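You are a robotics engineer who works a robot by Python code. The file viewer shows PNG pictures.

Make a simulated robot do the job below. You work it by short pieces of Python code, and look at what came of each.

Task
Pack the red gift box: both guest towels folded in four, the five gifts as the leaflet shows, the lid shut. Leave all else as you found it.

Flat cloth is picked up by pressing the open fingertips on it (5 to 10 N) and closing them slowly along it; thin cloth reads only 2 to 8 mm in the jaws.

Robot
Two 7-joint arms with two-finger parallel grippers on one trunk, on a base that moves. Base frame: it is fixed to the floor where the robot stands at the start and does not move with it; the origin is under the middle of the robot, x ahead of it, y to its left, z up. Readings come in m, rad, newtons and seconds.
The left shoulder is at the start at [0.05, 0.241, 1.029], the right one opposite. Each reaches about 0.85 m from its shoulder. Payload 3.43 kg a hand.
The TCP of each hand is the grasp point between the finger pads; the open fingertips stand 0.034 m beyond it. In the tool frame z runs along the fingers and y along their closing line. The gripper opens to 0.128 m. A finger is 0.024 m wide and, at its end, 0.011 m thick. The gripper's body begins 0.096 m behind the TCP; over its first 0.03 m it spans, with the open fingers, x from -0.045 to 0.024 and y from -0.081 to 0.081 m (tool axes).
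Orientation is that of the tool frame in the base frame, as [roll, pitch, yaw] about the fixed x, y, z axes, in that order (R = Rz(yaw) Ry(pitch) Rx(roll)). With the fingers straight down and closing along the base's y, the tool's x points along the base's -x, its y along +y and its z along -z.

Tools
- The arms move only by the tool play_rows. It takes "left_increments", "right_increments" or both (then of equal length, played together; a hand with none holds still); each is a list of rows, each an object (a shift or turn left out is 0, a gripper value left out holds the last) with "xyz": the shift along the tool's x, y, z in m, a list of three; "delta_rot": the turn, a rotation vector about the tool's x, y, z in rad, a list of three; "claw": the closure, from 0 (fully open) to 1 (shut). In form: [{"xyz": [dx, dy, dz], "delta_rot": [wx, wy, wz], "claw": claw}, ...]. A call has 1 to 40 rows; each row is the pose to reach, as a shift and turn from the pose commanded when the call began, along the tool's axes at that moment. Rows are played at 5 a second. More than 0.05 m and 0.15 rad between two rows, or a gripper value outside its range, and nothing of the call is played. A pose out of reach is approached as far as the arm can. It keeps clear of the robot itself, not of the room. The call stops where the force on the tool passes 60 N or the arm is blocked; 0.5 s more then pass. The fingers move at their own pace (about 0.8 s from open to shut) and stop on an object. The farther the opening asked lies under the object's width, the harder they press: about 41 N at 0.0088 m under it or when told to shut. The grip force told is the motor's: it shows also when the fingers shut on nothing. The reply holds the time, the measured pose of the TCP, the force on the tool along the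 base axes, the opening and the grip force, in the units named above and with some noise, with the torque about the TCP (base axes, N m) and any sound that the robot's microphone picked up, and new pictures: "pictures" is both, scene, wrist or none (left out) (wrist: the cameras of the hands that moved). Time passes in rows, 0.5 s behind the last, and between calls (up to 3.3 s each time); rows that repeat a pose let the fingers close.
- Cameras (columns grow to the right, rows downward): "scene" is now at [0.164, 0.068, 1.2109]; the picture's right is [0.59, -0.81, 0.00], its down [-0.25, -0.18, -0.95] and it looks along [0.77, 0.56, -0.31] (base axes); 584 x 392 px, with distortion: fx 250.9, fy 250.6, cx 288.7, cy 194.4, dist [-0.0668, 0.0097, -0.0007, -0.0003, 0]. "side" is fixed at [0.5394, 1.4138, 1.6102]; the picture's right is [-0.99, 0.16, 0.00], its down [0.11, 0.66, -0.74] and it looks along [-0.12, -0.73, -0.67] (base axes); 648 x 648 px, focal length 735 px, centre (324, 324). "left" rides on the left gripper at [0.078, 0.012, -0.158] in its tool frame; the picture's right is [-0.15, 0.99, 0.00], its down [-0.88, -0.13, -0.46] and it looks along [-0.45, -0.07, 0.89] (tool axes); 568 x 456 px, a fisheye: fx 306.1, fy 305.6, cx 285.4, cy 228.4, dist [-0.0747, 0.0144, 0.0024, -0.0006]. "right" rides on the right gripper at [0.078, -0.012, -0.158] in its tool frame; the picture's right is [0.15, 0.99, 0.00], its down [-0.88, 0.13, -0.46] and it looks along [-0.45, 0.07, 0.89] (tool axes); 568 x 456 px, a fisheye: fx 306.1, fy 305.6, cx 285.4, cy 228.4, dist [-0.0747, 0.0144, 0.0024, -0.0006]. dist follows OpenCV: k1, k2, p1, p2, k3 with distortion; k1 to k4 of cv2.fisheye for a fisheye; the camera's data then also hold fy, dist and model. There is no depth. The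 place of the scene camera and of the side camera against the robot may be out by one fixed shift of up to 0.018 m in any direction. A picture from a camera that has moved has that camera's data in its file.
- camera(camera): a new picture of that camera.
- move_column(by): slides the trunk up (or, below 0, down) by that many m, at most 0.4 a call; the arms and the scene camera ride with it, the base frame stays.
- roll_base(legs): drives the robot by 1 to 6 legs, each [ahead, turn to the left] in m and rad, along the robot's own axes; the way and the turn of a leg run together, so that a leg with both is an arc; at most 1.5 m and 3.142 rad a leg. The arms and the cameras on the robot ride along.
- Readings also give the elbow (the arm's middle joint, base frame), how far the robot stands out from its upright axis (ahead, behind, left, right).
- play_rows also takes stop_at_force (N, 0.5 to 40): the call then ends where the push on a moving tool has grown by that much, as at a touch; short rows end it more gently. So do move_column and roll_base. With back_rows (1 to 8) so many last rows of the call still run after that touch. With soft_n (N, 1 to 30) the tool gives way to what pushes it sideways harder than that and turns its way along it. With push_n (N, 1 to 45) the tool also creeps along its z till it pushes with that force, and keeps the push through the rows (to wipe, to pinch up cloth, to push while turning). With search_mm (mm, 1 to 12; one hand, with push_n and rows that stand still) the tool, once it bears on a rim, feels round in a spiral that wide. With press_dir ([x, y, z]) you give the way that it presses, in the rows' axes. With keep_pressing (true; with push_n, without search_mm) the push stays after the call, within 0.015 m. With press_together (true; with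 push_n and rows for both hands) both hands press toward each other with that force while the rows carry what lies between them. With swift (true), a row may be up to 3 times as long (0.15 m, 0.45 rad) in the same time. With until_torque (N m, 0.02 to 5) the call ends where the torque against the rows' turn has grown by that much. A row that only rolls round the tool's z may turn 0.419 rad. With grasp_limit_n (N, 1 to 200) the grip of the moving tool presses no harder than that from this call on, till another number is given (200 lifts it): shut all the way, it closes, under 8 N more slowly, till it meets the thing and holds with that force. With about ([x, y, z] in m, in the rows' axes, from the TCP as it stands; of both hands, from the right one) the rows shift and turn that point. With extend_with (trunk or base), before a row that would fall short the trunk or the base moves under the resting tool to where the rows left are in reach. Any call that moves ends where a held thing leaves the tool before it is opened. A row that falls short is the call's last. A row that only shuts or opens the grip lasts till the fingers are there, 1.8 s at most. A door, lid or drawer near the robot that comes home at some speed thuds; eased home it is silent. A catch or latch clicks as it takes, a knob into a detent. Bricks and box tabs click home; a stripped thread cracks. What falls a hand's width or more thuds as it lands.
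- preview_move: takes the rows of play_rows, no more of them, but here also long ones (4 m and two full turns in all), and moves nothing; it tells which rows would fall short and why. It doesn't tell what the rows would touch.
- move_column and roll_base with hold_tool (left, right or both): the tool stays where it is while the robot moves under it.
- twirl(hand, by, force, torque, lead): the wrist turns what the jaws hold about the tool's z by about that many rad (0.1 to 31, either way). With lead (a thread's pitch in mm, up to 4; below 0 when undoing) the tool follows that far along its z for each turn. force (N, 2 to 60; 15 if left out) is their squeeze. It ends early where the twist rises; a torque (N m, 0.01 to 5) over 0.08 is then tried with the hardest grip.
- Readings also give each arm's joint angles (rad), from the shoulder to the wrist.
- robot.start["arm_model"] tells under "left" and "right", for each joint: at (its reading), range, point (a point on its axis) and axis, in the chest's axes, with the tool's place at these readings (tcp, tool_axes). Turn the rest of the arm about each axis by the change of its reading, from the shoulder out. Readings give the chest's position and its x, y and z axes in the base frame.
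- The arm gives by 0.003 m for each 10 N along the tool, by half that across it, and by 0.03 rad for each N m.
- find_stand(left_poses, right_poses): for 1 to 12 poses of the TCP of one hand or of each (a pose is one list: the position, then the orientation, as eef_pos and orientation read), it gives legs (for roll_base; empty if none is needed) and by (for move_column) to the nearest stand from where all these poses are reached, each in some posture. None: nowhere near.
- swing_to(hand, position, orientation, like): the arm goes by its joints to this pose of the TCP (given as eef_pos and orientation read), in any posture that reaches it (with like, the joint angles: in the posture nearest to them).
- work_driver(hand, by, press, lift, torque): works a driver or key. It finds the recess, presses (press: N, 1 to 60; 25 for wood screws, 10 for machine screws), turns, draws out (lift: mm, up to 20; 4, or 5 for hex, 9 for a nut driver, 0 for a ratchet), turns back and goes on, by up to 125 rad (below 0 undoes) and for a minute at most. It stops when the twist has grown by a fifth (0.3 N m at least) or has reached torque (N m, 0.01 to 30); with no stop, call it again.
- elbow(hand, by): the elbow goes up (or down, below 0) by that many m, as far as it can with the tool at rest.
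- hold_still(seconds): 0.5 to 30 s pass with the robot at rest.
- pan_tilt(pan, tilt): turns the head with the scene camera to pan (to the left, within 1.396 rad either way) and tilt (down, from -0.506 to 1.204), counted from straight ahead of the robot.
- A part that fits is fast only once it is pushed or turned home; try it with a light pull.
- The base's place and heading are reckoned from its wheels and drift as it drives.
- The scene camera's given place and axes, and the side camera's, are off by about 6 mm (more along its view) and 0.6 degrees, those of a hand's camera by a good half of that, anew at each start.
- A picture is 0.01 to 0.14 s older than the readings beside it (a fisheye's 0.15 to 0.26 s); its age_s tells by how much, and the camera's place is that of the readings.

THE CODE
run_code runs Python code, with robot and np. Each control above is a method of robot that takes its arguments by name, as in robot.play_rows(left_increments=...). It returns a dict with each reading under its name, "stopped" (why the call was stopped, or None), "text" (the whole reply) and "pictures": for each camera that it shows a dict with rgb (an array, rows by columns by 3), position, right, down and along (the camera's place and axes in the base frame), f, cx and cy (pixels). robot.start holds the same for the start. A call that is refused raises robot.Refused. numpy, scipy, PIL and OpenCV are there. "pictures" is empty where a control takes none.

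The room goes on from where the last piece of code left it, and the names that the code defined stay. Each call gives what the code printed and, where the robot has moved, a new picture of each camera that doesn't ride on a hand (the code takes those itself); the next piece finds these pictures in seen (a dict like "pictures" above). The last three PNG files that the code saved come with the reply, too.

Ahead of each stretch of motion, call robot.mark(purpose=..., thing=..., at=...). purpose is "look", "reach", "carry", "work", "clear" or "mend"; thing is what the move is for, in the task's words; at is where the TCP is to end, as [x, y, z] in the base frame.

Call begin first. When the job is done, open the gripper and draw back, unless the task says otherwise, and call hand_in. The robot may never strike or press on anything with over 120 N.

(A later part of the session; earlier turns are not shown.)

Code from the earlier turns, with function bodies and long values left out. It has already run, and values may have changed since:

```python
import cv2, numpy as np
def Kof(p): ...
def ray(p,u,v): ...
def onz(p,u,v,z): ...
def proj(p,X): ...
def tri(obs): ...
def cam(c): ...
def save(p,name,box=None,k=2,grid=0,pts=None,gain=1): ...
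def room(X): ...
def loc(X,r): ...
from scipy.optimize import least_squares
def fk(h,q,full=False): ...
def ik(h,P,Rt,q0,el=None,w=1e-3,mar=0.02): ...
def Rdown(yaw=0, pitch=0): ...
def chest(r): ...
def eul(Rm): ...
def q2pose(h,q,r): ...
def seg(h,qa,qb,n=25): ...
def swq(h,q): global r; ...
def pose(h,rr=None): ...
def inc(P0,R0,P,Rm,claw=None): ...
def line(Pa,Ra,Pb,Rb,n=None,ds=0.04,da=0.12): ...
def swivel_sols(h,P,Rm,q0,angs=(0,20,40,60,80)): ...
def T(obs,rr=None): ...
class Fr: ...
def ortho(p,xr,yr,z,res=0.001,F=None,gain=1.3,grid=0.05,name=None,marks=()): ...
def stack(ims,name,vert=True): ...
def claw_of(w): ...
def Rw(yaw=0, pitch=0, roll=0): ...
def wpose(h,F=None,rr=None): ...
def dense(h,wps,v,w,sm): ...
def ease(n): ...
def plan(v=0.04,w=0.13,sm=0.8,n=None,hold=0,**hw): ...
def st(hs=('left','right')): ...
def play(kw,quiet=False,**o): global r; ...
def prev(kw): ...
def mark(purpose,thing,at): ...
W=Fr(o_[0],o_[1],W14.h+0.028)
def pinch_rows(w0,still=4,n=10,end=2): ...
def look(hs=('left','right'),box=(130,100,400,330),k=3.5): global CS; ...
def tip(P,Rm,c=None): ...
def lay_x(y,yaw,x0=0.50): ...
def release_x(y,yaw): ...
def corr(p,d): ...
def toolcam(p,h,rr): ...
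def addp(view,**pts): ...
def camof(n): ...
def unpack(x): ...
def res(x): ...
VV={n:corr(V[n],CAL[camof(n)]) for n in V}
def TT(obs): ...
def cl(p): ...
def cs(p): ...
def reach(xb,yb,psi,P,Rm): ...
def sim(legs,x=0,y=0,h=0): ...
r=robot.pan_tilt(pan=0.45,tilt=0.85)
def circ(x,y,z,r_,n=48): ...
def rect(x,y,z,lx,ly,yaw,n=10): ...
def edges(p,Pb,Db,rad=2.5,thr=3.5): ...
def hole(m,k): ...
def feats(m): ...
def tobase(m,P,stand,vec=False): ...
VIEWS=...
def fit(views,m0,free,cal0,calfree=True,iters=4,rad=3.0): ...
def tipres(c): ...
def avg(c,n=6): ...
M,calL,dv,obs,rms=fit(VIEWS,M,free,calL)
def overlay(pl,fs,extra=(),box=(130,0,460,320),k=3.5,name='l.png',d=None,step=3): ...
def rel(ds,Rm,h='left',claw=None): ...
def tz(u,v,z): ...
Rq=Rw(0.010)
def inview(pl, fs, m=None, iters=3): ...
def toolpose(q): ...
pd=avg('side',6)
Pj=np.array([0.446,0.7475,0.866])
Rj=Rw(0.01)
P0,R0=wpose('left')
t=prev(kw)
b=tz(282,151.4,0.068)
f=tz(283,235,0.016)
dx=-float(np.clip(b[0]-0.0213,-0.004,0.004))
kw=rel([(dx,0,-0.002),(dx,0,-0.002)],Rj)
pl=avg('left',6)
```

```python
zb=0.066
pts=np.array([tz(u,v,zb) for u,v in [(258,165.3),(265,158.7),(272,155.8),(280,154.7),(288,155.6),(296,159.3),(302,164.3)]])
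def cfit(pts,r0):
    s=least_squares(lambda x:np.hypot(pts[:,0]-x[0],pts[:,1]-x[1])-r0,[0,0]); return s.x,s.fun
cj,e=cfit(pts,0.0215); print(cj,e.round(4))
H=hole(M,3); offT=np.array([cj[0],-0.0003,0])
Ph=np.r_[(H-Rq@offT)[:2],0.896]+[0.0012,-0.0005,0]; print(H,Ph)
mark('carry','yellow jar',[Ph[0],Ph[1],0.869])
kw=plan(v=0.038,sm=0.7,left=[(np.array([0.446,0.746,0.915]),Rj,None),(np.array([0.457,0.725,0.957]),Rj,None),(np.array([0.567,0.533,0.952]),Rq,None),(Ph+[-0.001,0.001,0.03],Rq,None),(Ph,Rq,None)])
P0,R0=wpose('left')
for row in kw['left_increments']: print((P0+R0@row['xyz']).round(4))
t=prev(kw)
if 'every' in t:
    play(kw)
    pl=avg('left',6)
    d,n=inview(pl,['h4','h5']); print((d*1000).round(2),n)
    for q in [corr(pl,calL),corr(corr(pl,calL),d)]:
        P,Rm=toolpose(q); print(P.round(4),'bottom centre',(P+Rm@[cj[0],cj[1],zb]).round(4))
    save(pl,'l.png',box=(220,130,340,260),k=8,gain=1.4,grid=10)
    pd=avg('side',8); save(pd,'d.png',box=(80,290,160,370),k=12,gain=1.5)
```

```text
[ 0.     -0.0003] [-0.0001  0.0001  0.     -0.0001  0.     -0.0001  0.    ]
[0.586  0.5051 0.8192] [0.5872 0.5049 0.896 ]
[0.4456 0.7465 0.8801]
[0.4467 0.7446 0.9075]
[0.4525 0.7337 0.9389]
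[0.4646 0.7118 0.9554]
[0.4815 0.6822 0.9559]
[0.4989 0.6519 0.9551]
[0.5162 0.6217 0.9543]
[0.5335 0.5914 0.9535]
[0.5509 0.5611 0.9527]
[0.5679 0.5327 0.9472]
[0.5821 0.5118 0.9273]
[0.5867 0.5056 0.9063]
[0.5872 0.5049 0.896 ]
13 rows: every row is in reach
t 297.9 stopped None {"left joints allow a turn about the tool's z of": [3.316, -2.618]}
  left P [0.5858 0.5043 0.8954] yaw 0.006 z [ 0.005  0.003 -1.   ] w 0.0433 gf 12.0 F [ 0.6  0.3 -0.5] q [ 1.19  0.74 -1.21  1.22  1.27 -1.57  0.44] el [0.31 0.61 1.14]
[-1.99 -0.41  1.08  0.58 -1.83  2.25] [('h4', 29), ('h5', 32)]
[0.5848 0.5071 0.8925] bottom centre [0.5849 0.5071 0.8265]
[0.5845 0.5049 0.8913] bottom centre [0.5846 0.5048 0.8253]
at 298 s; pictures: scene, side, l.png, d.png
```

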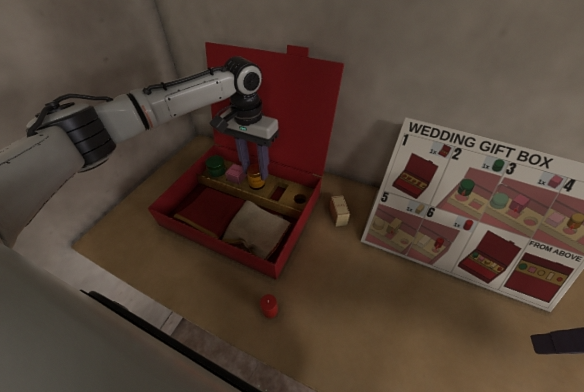

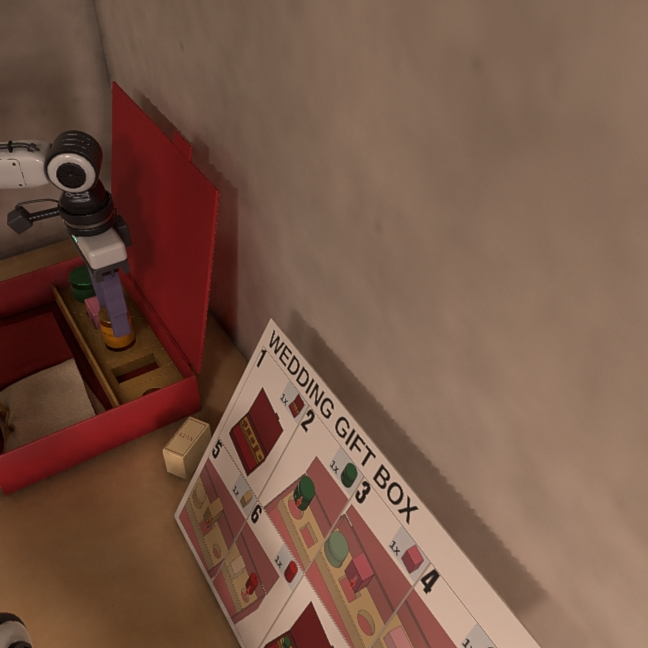

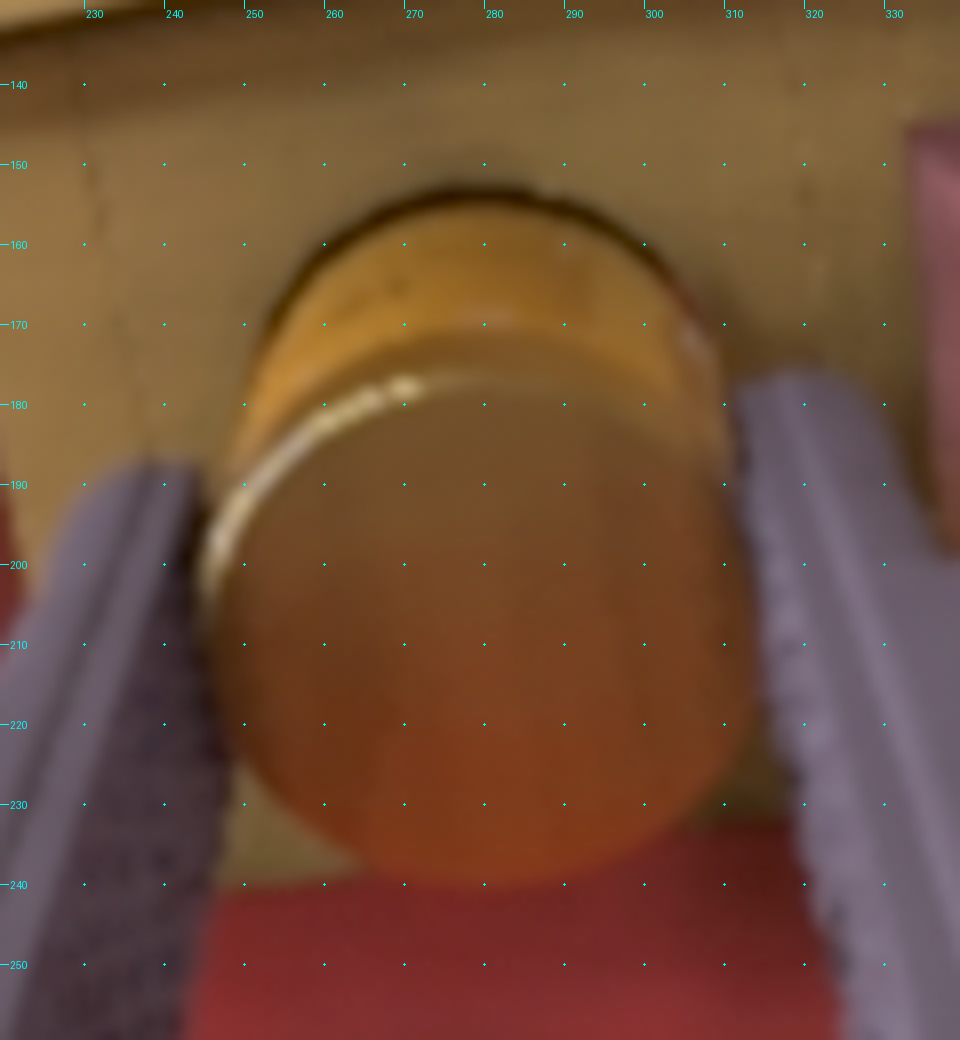

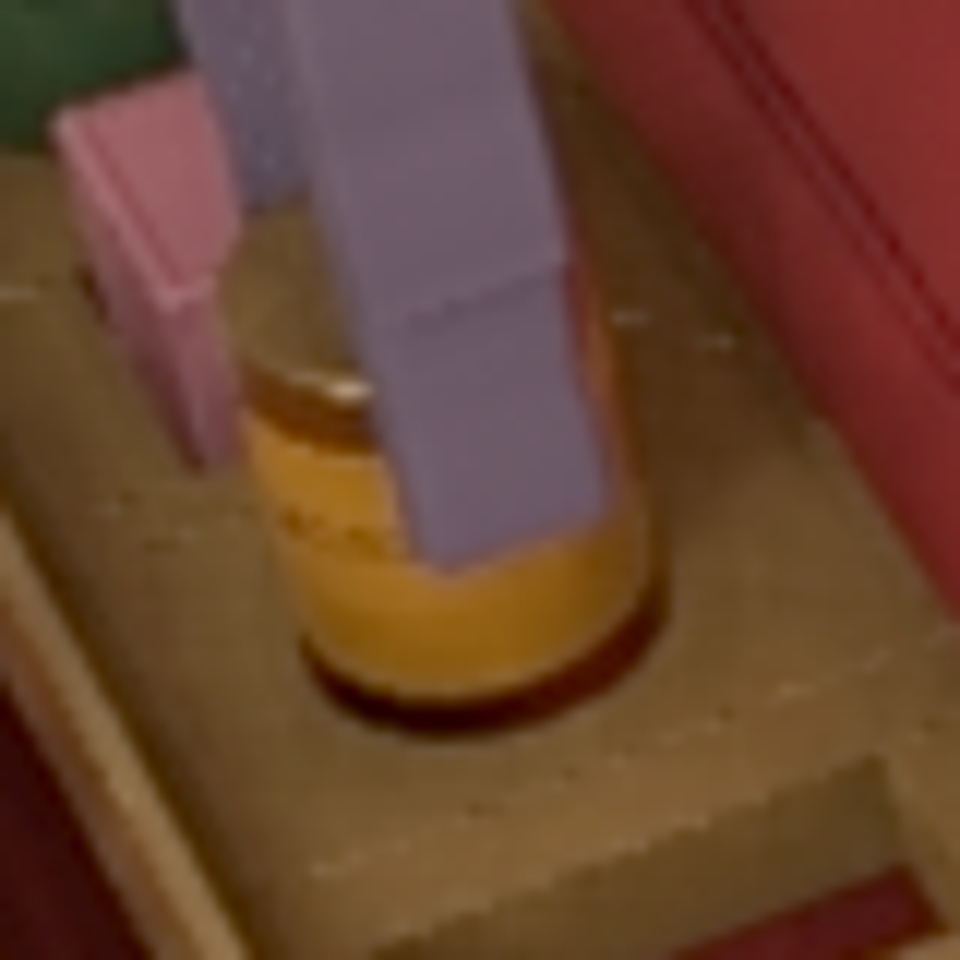

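```python
pts=np.array([tz(u,v,0.072) for u,v in [(253,169),(258,161.5),(265,156),(272,153.2),(280,152.5),(288,153.5),(296,157),(302,162),(306,167.5)]])
ch,e=cfit(pts,0.0227); print(ch,e.round(4))
dT=np.clip(np.r_[ch-cj,0],-0.002,0.002); dW=Rq@dT; print(dW)
kw=rel([dW+[0,0,-z] for z in (0.002,0.007,0.013,0.019,0.023,0.026,0.029,0.031)],Rq)
play(kw,stop_at_force=3)
pl=avg('left',3); save(pl,'l.png',box=(160,100,400,300),k=4,gain=1.5)
pd=avg('side',6); save(pd,'d.png',box=(50,255,170,385),k=7,gain=1.5)
```

```text
[-0.0006 -0.0008] [ 0.0001  0.0001  0.0001  0.     -0.0002 -0.0001 -0.      0.0001  0.0002]
[ 0.0006 -0.0005  0.    ]
t 300.0 stopped stopped in row 8 (left hand): the force on the tool changed by as much as was asked; the commanded pose now lies on the row's line, as far along as the tool got {"left joints allow a turn about the tool's z of": [3.316, -2.618], 'stopped in row 8 (left hand)': "the force on the tool changed by as much as was asked; the commanded pose now lies on the row's line, as far along as the tool got"}
  left P [0.5883 0.5044 0.8697] yaw 0.008 z [ 0.005  0.003 -1.   ] w 0.0433 gf 12.1 F [-0.6  0.5  0.2] q [ 1.17  0.72 -1.25  1.18  1.27 -1.5   0.42] el [0.31 0.61 1.13]
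at 300 s; pictures: scene, side, l.png, d.png
```

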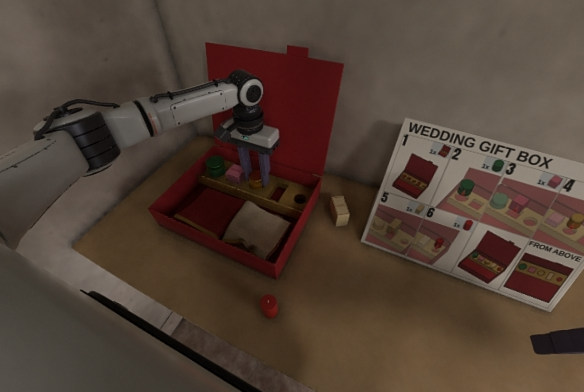

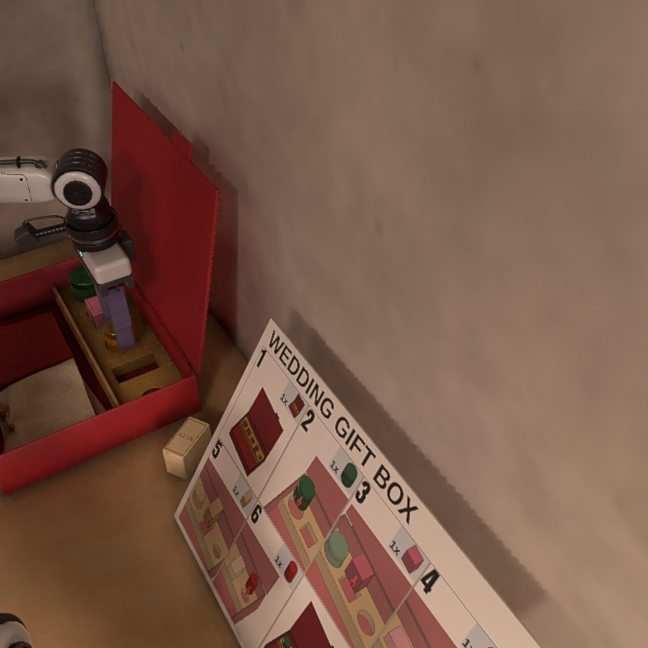

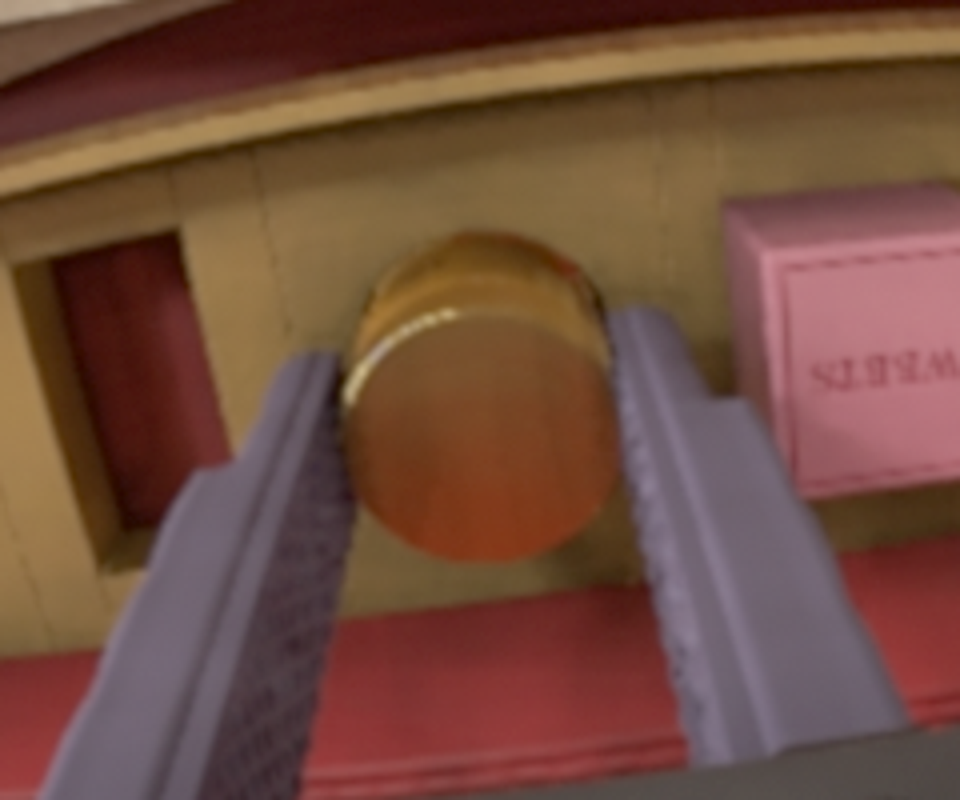

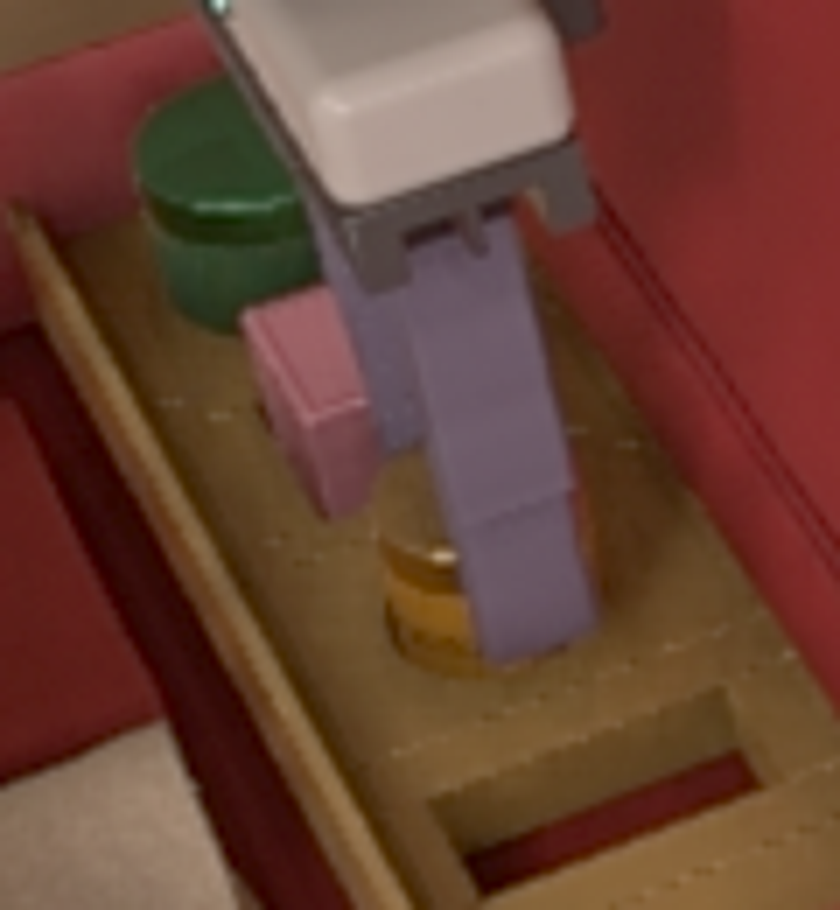

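```python
print(list(VV))
ps=avg('scene',6); pd=avg('side',6)
save(ps,'s.png',box=(310,100,440,260),k=6,gain=1.5,grid=10); save(pd,'d.png',box=(140,300,300,540),k=4,gain=1.3,grid=10)
```

```text
['L18', 'L19', 'L20', 'L22', 'L15', 'L16', 'L17', 'S18', 'S22', 'SD']
at 300 s; pictures: s.png, d.png
```

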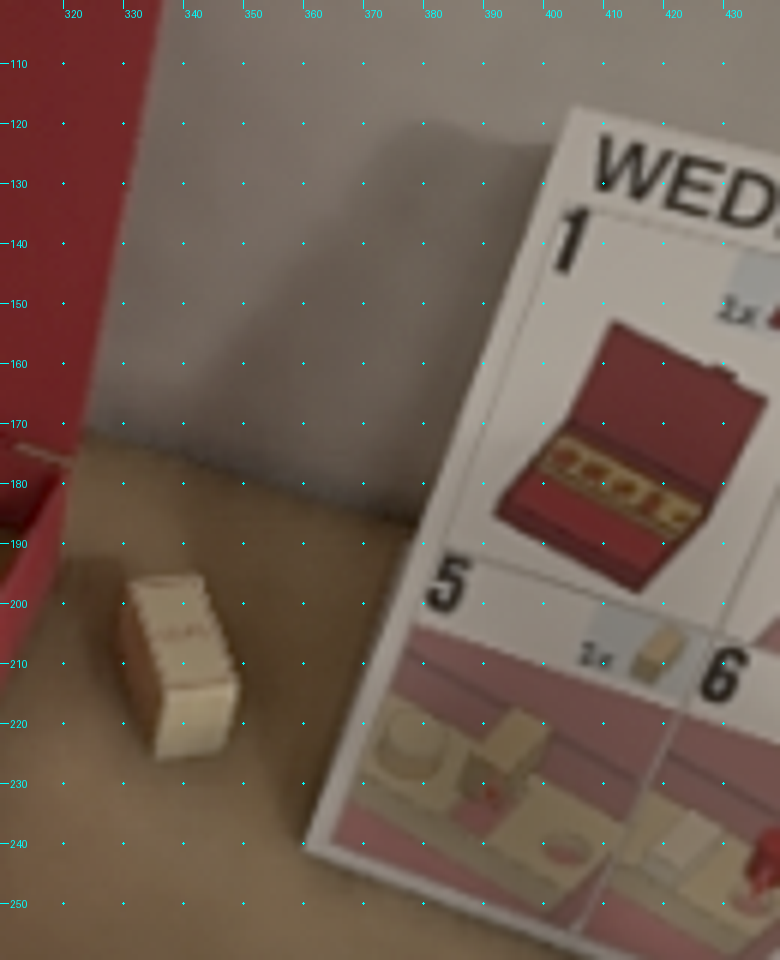

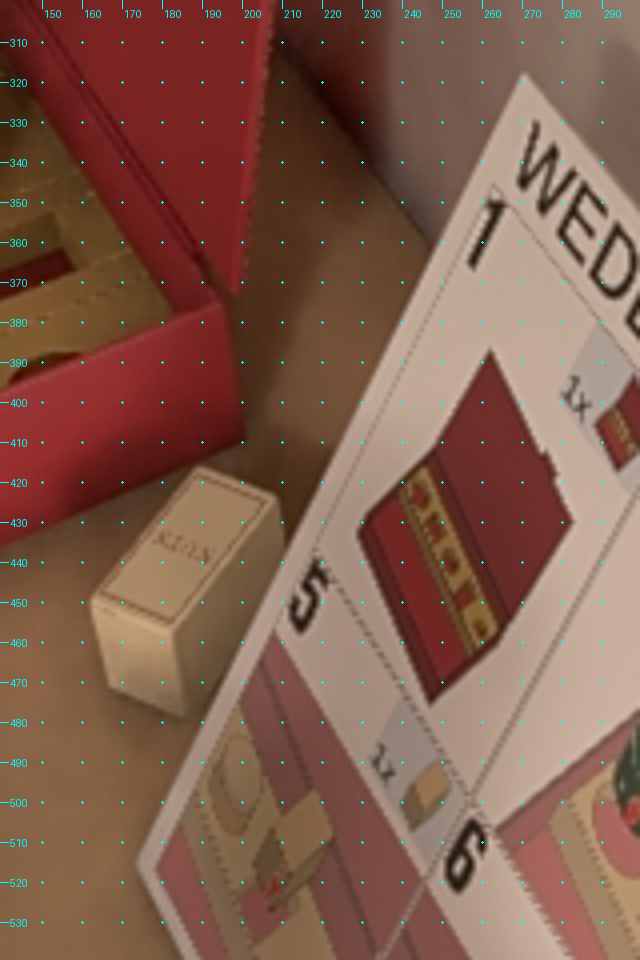

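```python
SDB=dict(VV['SD']); SDB['position']=np.array(VV['SD']['position'])+W.R@np.array([0,-0.0055,0]); SDB['rgb']=pd['rgb']
S=cs(ps)
for n,a,b in [('leaf TL',(404.7,116.7),(270.4,317.3)),('leaf BL',(360,241),(173.3,515.5)),('nuts near-left top',(336.3,213.5),(162,449.3)),('nuts near-right top',(349,212.5),(182.3,456)),('nuts far-left',(330.7,196),(188.5,415.7)),('nuts far-right',(342.8,195.3),(208.6,423.3)),('nuts near-left bottom',(335.5,225.5),(166.3,471.5)),('nuts near-right bottom',(346.7,224.3),(185,479))]:
    print(n,TT([(S,*a),(SDB,*b)]))
```

```text
leaf TL (array([0.6886, 0.1817, 1.0632]), [[-0.1, -0.6], [-0.1, 1.2]])
leaf BL (array([0.54  , 0.1849, 0.8032]), [[-0.1, -0.2], [-0.2, 0.5]])
nuts near-left top (array([0.5614, 0.2576, 0.8449]), [[0.2, 0.7], [0.4, -1.4]])
nuts near-right top (array([0.5777, 0.2311, 0.8466]), [[0.0, 0.0], [0.0, -0.1]])
nuts far-left (array([0.6113, 0.29  , 0.8457]), [[-0.0, -0.1], [-0.1, 0.2]])
nuts far-right (array([0.6278, 0.2629, 0.8458]), [[-0.1, -0.5], [-0.3, 1.0]])
nuts near-left bottom (array([0.5587, 0.2538, 0.8024]), [[0.0, 0.0], [0.0, -0.0]])
nuts near-right bottom (array([0.5744, 0.229 , 0.8029]), [[-0.0, -0.2], [-0.1, 0.4]])
at 300 s; pictures: none, as the robot has not moved
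```

```python
mark('clear','yellow jar',[0.585,0.504,0.922])
kw=rel([(0,0,0),(0,0,0),(0,0,0),(0,0,0.008),(0,0,0.028),(-0.003,0,0.053)],Rq,claw=claw_of(0.051))
play(kw)
pl=avg('left',4); VIEWS['L33']=(pl,'B',['h4','h5']); save(pl,'l0.png',box=(60,60,460,300),k=2.5,gain=1.5)
Rn=Rw(0.572); Pn=np.array([0.5948,0.2612,0.862])
mark('reach','nuts box',Pn)
kw=plan(v=0.038,sm=0.7,left=[(np.array([0.580,0.475,0.934]),Rw(0.05),None),(np.array([0.586,0.295,0.935]),Rn,None),(Pn+[0,0.001,0.057],Rn,None),(Pn+[0,0,0.025],Rn,None),(Pn,Rn,None)])
P0,R0=wpose('left')
for row in kw['left_increments']: print((P0+R0@row['xyz']).round(4))
t=prev(kw)
if 'every' in t and r['left_gripper_width']>0.048:
    play(kw)
    pl=avg('left',4); VIEWS['L34']=(pl,'B',['nuts'])
    overlay(pl,['nuts'],box=(150,60,450,320))
```

```text
t 302.1 stopped None {"left joints allow a turn about the tool's z of": [3.491, -2.618]}
  left P [0.5841 0.5052 0.9234] yaw 0.008 z [ 0.006  0.003 -1.   ] w 0.0513 gf 0.0 F [-0.9  0.6  0.1] q [ 1.24  0.76 -1.21  1.27  1.3  -1.62  0.46] el [0.3  0.62 1.15]
[0.5823 0.4912 0.9281]
[0.5807 0.4623 0.9335]
[0.5817 0.425  0.9343]
[0.5829 0.3876 0.9345]
[0.5842 0.3501 0.9347]
[0.5856 0.3128 0.9346]
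[0.5905 0.2785 0.926 ]
[0.5947 0.262  0.8992]
[0.5948 0.2612 0.8732]
[0.5948 0.2612 0.862 ]
10 rows: every row is in reach
t 304.6 stopped None {"left joints allow a turn about the tool's z of": [4.363, -1.745]}
  left P [0.5975 0.262  0.8603] yaw 0.571 z [-0.007  0.005 -1.   ] w 0.0513 gf 0.0 F [-0.6 -0.5  0. ] q [ 1.2   0.17 -1.28  0.98  1.14 -1.55  1.32] el [0.37 0.45 1.11]
at 305 s; pictures: scene, side, l0.png, l.png
```

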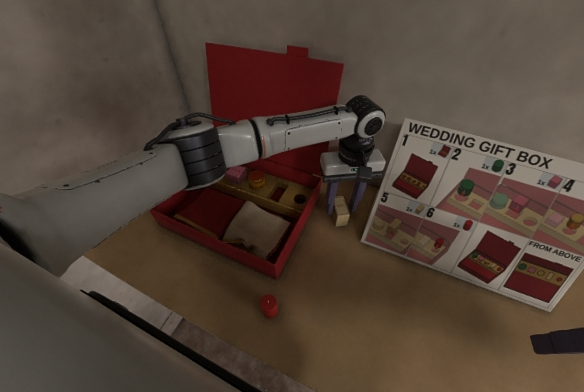

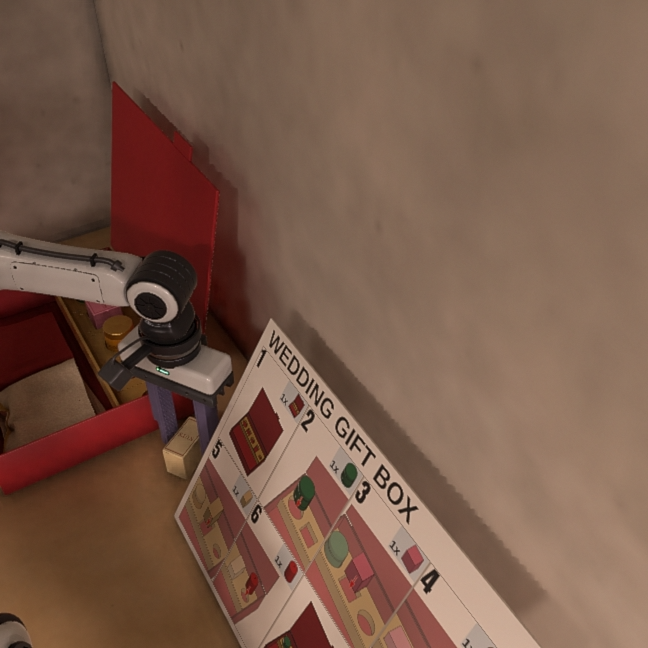

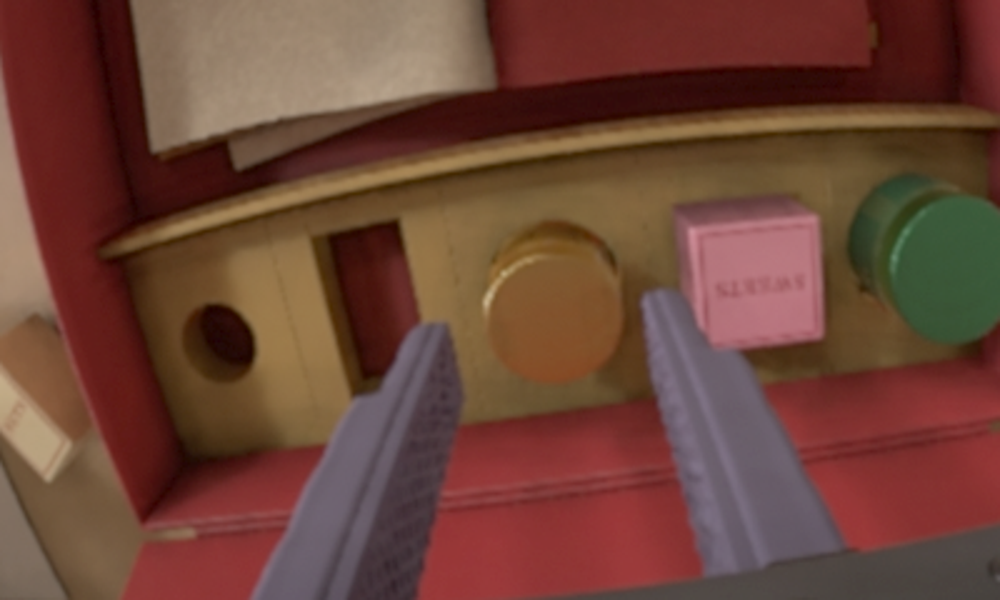

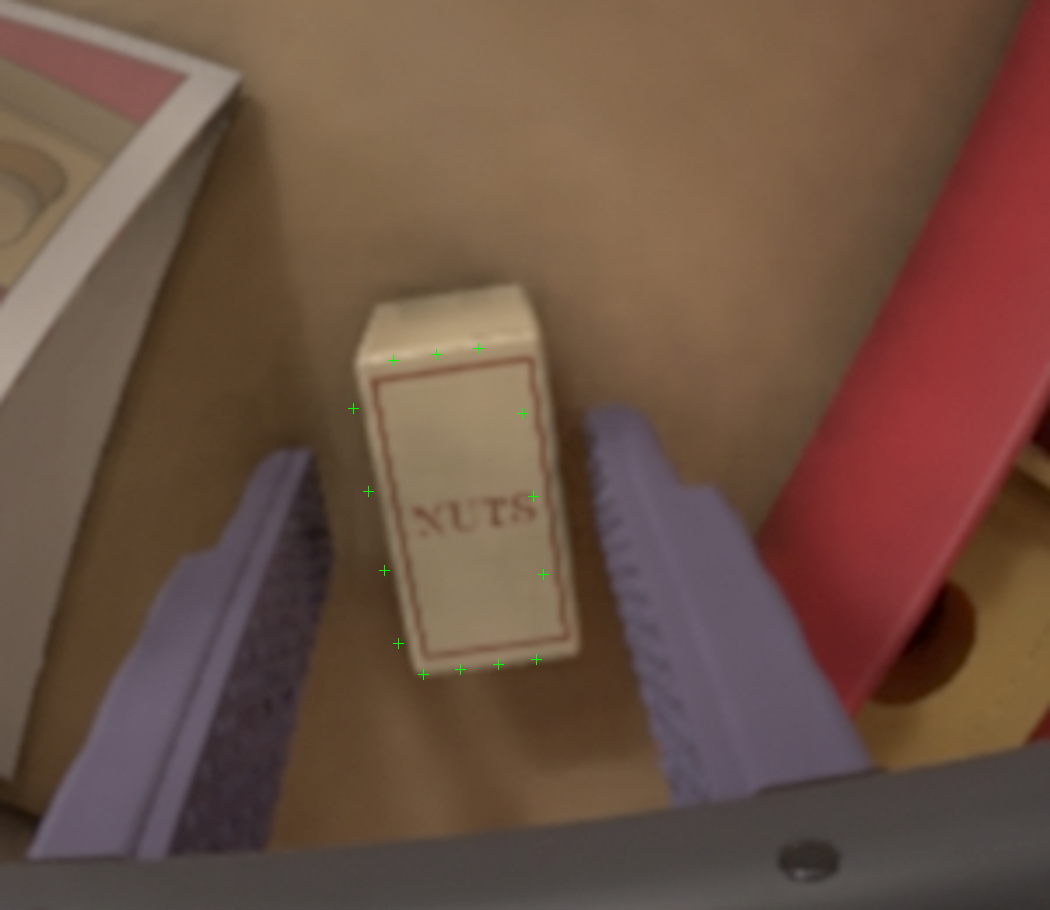

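```python
pp=[(374,382),(531,358),(570,637),(423,656)]
X=np.array([tz(150+u/3.5-0.5,60+v/3.5-0.5,0.0138) for u,v in pp]); c=X.mean(0); print(X.round(4),c)
dT=np.clip(np.r_[c[0],c[1]+0.0003,0],-0.004,0.004); dW=Rn@dT
kw=rel([dW,dW],Rn); kw['left_increments'][1]['claw']=1.0
play(kw,grasp_limit_n=15)
pl=avg('left',6); NT=pl; NTpose=wpose('left')
save(pl,'l.png',box=(220,130,340,270),k=8,gain=1.2,grid=10)
```

```text
[[ 0.027  -0.01    0.0138]
 [ 0.0274  0.0163  0.0138]
 [-0.0259  0.0172  0.0138]
 [-0.0261 -0.0102  0.0138]] [0.0006 0.0033 0.0138]
t 307.0 stopped None {"left joints allow a turn about the tool's z of": [4.363, -1.745]}
  left P [0.5942 0.2642 0.8615] yaw 0.572 z [-0.006  0.003 -1.   ] w 0.0313 gf 12.5 F [ 0.1 -0.  -0.8] q [ 1.19  0.19 -1.28  1.01  1.14 -1.55  1.33] el [0.37 0.46 1.11]
at 307 s; pictures: scene, side, l.png
```

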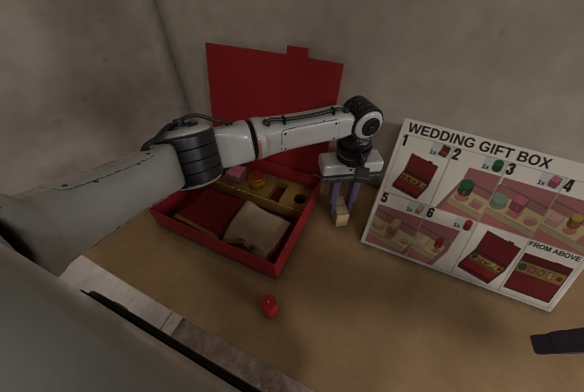

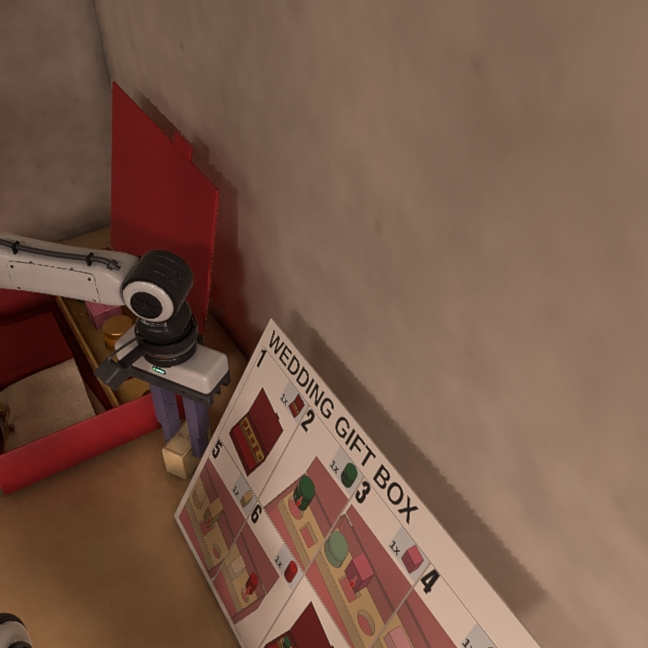

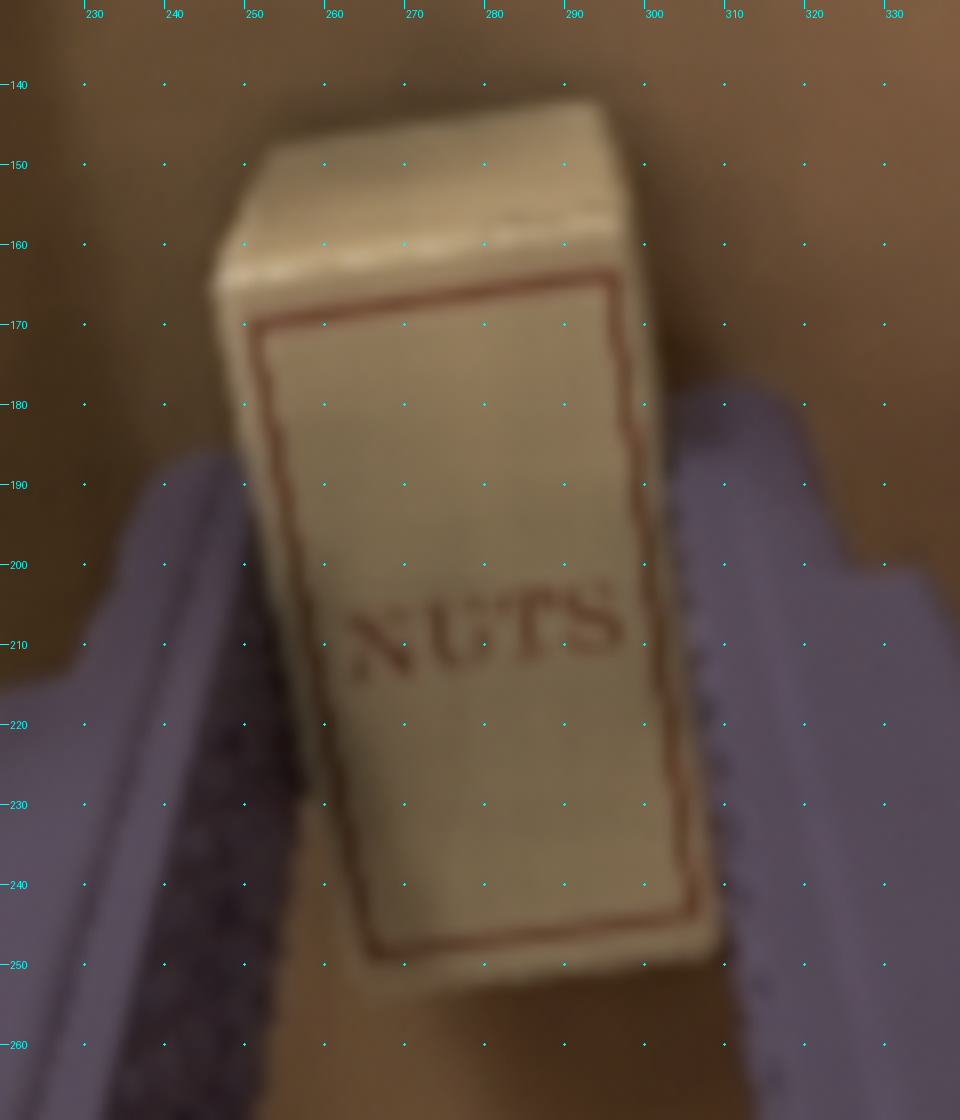

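```python
zb=0.061
for z in [0.012,0.014,0.016]:
    X=np.array([tz(u,v,z) for u,v in [(251.3,170),(296.3,163.8),(306,243.5),(266,248.7)]]); print(z,X.mean(0).round(4),'far',tz(287,251.6,z).round(4),'near top',tz(272,159.5,z+0.002).round(4),np.arctan2(*((X[0]+X[1])-(X[2]+X[3]))[[1,0]]).round(4))
nb=np.array([tz(u,v,zb) for u,v in [(252.7,147.8),(273,144.6),(294.3,142)]]); print(nb.round(4))
cx_=nb[:,0].mean()+0.0002-0.0314; print(cx_)
H=hole(M,4); offT=np.array([cx_,-0.0003,0])
Ph=np.r_[(H-Rq@offT)[:2],0.891]+[0.0005,0.0003,0]; print(H,Ph)
mark('carry','nuts box',[Ph[0],Ph[1],0.864])
kw=plan(v=0.036,sm=0.7,left=[(np.array([0.592,0.265,0.912]),Rn,None),(np.array([0.586,0.283,0.952]),Rw(0.5),None),(np.array([0.583,0.412,0.950]),Rq,None),(Ph+[-0.001,-0.001,0.034],Rq,None),(Ph,Rq,None)])
P0,R0=wpose('left')
for row in kw['left_increments']: print((P0+R0@row['xyz']).round(4))
t=prev(kw)
if 'every' in t and abs(cx_)<0.004:
    play(kw)
    pl=avg('left',6)
    d,n=inview(pl,['h5']); print((d*1000).round(2),n)
    for q in [corr(pl,calL),corr(corr(pl,calL),d)]:
        P,Rm=toolpose(q); print(P.round(4),'yaw',np.arctan2(-Rm[1,0],-Rm[0,0]).round(4),'bottom centre',(P+Rm@[cx_,-0.0003,zb]).round(4))
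    save(pl,'l.png',box=(220,125,340,265),k=8,gain=1.2,grid=10)
    pd=avg('side',8); save(pd,'d.png',box=(95,315,175,395),k=12,gain=1.5)
```

```text
0.012 [0.0006 0.0001 0.012 ] far [-0.03    0.0001  0.012 ] near top [ 0.031  -0.0002  0.014 ] 0.0047
0.014 [-0.0003 -0.      0.014 ] far [-0.0312 -0.      0.014 ] near top [ 0.0305 -0.0003  0.016 ] 0.0047
0.016 [-0.0011 -0.0002  0.016 ] far [-0.0325 -0.0002  0.016 ] near top [ 0.03   -0.0005  0.018 ] 0.0047
[[ 0.0307 -0.0161  0.061 ]
 [ 0.0308 -0.0011  0.061 ]
 [ 0.0305  0.0144  0.061 ]]
-0.0005471374600248893
[0.5868 0.4381 0.8192] [0.5867 0.4387 0.891 ]
[0.5936 0.2644 0.8746]
[0.5923 0.2656 0.9005]
[0.5891 0.2737 0.9312]
[0.5861 0.2935 0.9497]
[0.5851 0.3233 0.9514]
[0.5843 0.3543 0.9509]
[0.5836 0.3854 0.9504]
[0.5838 0.4143 0.9439]
[0.5855 0.4339 0.9219]
[0.5864 0.4384 0.9008]
[0.5867 0.4387 0.891 ]
11 rows: every row is in reach
t 309.7 stopped None {"left joints allow a turn about the tool's z of": [3.491, -2.443]}
  left P [0.5836 0.4368 0.8896] yaw 0.013 z [-0.004 -0.002 -1.   ] w 0.0313 gf 12.5 F [ 0.6  0.2 -0.7] q [ 1.19  0.63 -1.24  1.26  1.25 -1.58  0.59] el [0.32 0.59 1.13]
[-2.5   0.12  6.91  0.16 -0.42 -0.05] [('h5', 32)]
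[0.5804 0.4395 0.8883] yaw 0.0126 bottom centre [0.5807 0.4391 0.8273]
[0.5833 0.4366 0.8821] yaw 0.0124 bottom centre [0.5836 0.4362 0.8211]
at 310 s; pictures: scene, side, l.png, d.png
```

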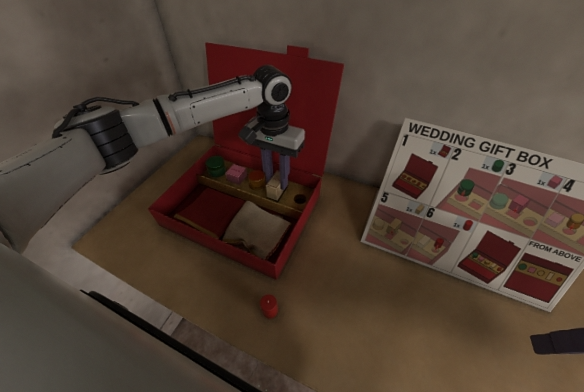

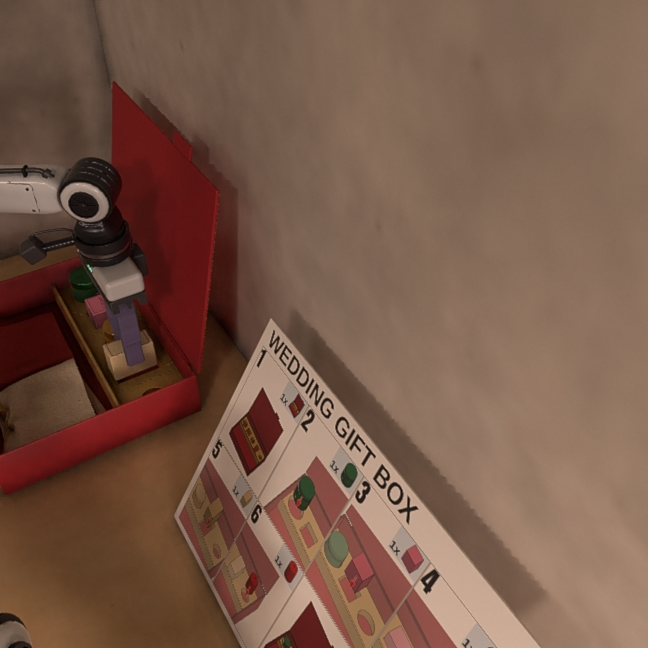

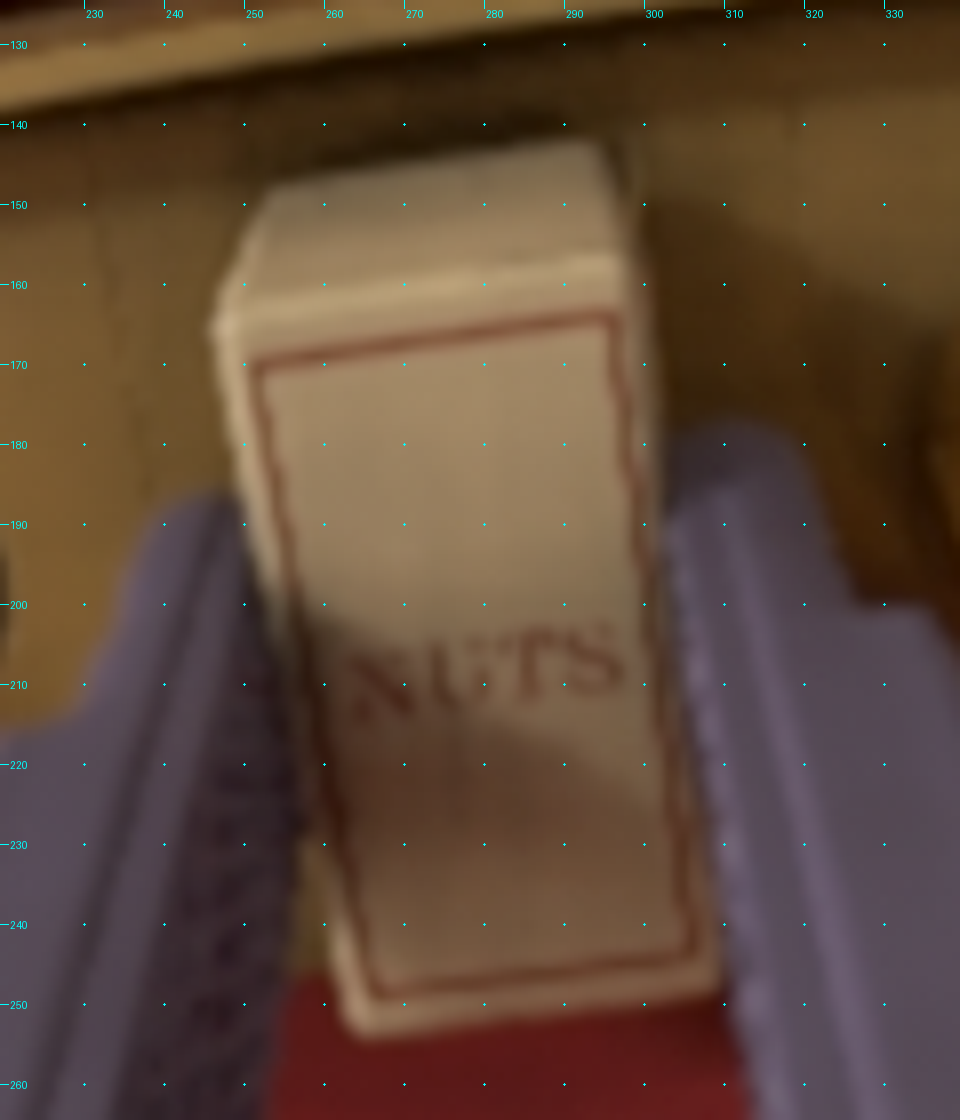

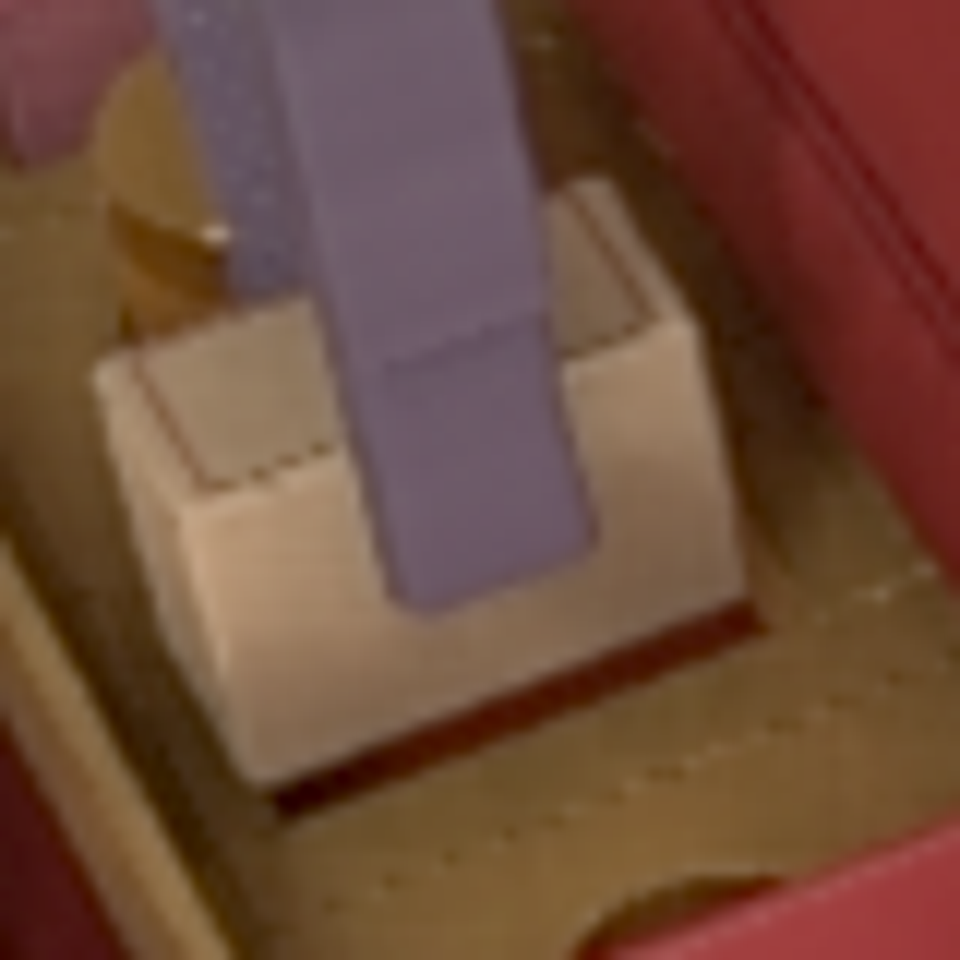

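```python
q1=corr(VIEWS['L33'][0],calL); q2=corr(pl,calL)
P,Rm=toolpose(q2); bc=P+Rm@[cx_,-0.0003,zb]
cor=[bc+Rm@[sx*0.0314,sy*0.0157,0] for sx in (-1,1) for sy in (-1,1)]
a=ortho(q1,(0.535,0.645),(0.34,0.48),0.8205,res=0.0002,grid=0.01,gain=1.8); b=ortho(q2,(0.535,0.645),(0.34,0.48),0.8205,res=0.0002,grid=0.01,gain=1.8,marks=cor)
stack([a,b],'o.png',vert=True); print(np.round(cor,4), toolpose(q1)[0])
```

```text
[[0.6123 0.4238 0.8272]
 [0.6119 0.4552 0.8271]
 [0.5495 0.423  0.8274]
 [0.5491 0.4544 0.8274]] [0.5814 0.5052 0.9229]
at 310 s; pictures: o.png
```

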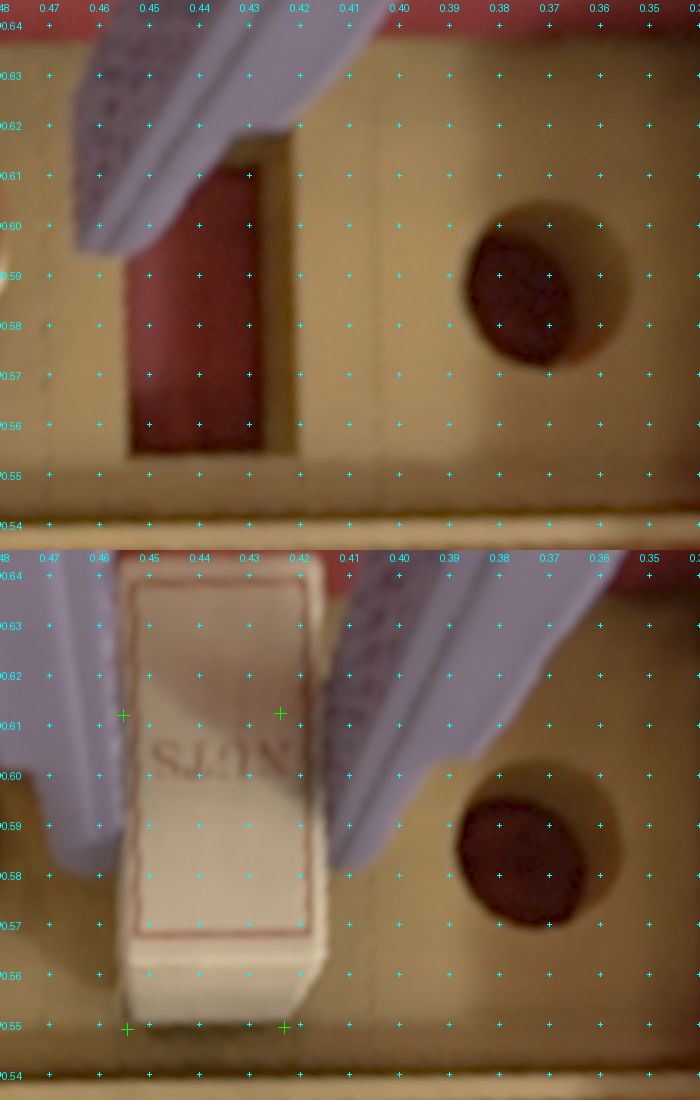

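```python
kw=rel([(0.0025,0,-0.0008),(0.004,0,-0.002)],Rq)
play(kw)
pl=avg('left',8); q2=corr(pl,calL)
P,Rm=toolpose(q2); bc=P+Rm@[cx_,-0.0003,zb]; print(bc)
cor=[bc+Rm@[sx*0.0314,sy*0.0157,0] for sx in (-1,1) for sy in (-1,1)]
b=ortho(q2,(0.535,0.645),(0.34,0.48),0.8205,res=0.0002,grid=0.01,gain=1.8,marks=cor); b.save('o.png')
save(pl,'l.png',box=(235,125,315,175),k=12,gain=2.0,grid=10)
pd=avg('side',8); save(pd,'d.png',box=(95,315,175,395),k=12,gain=1.5)
```

```text
t 310.3 stopped None {"left joints allow a turn about the tool's z of": [3.491, -2.443]}
  left P [0.5904 0.4379 0.8871] yaw 0.013 z [-0.004 -0.002 -1.   ] w 0.0313 gf 11.9 F [-0.5  0.4 -0.3] q [ 1.2   0.61 -1.24  1.23  1.25 -1.57  0.57] el [0.33 0.58 1.13]
[0.588  0.4384 0.8238]
at 310 s; pictures: scene, side, o.png, l.png, d.png
```

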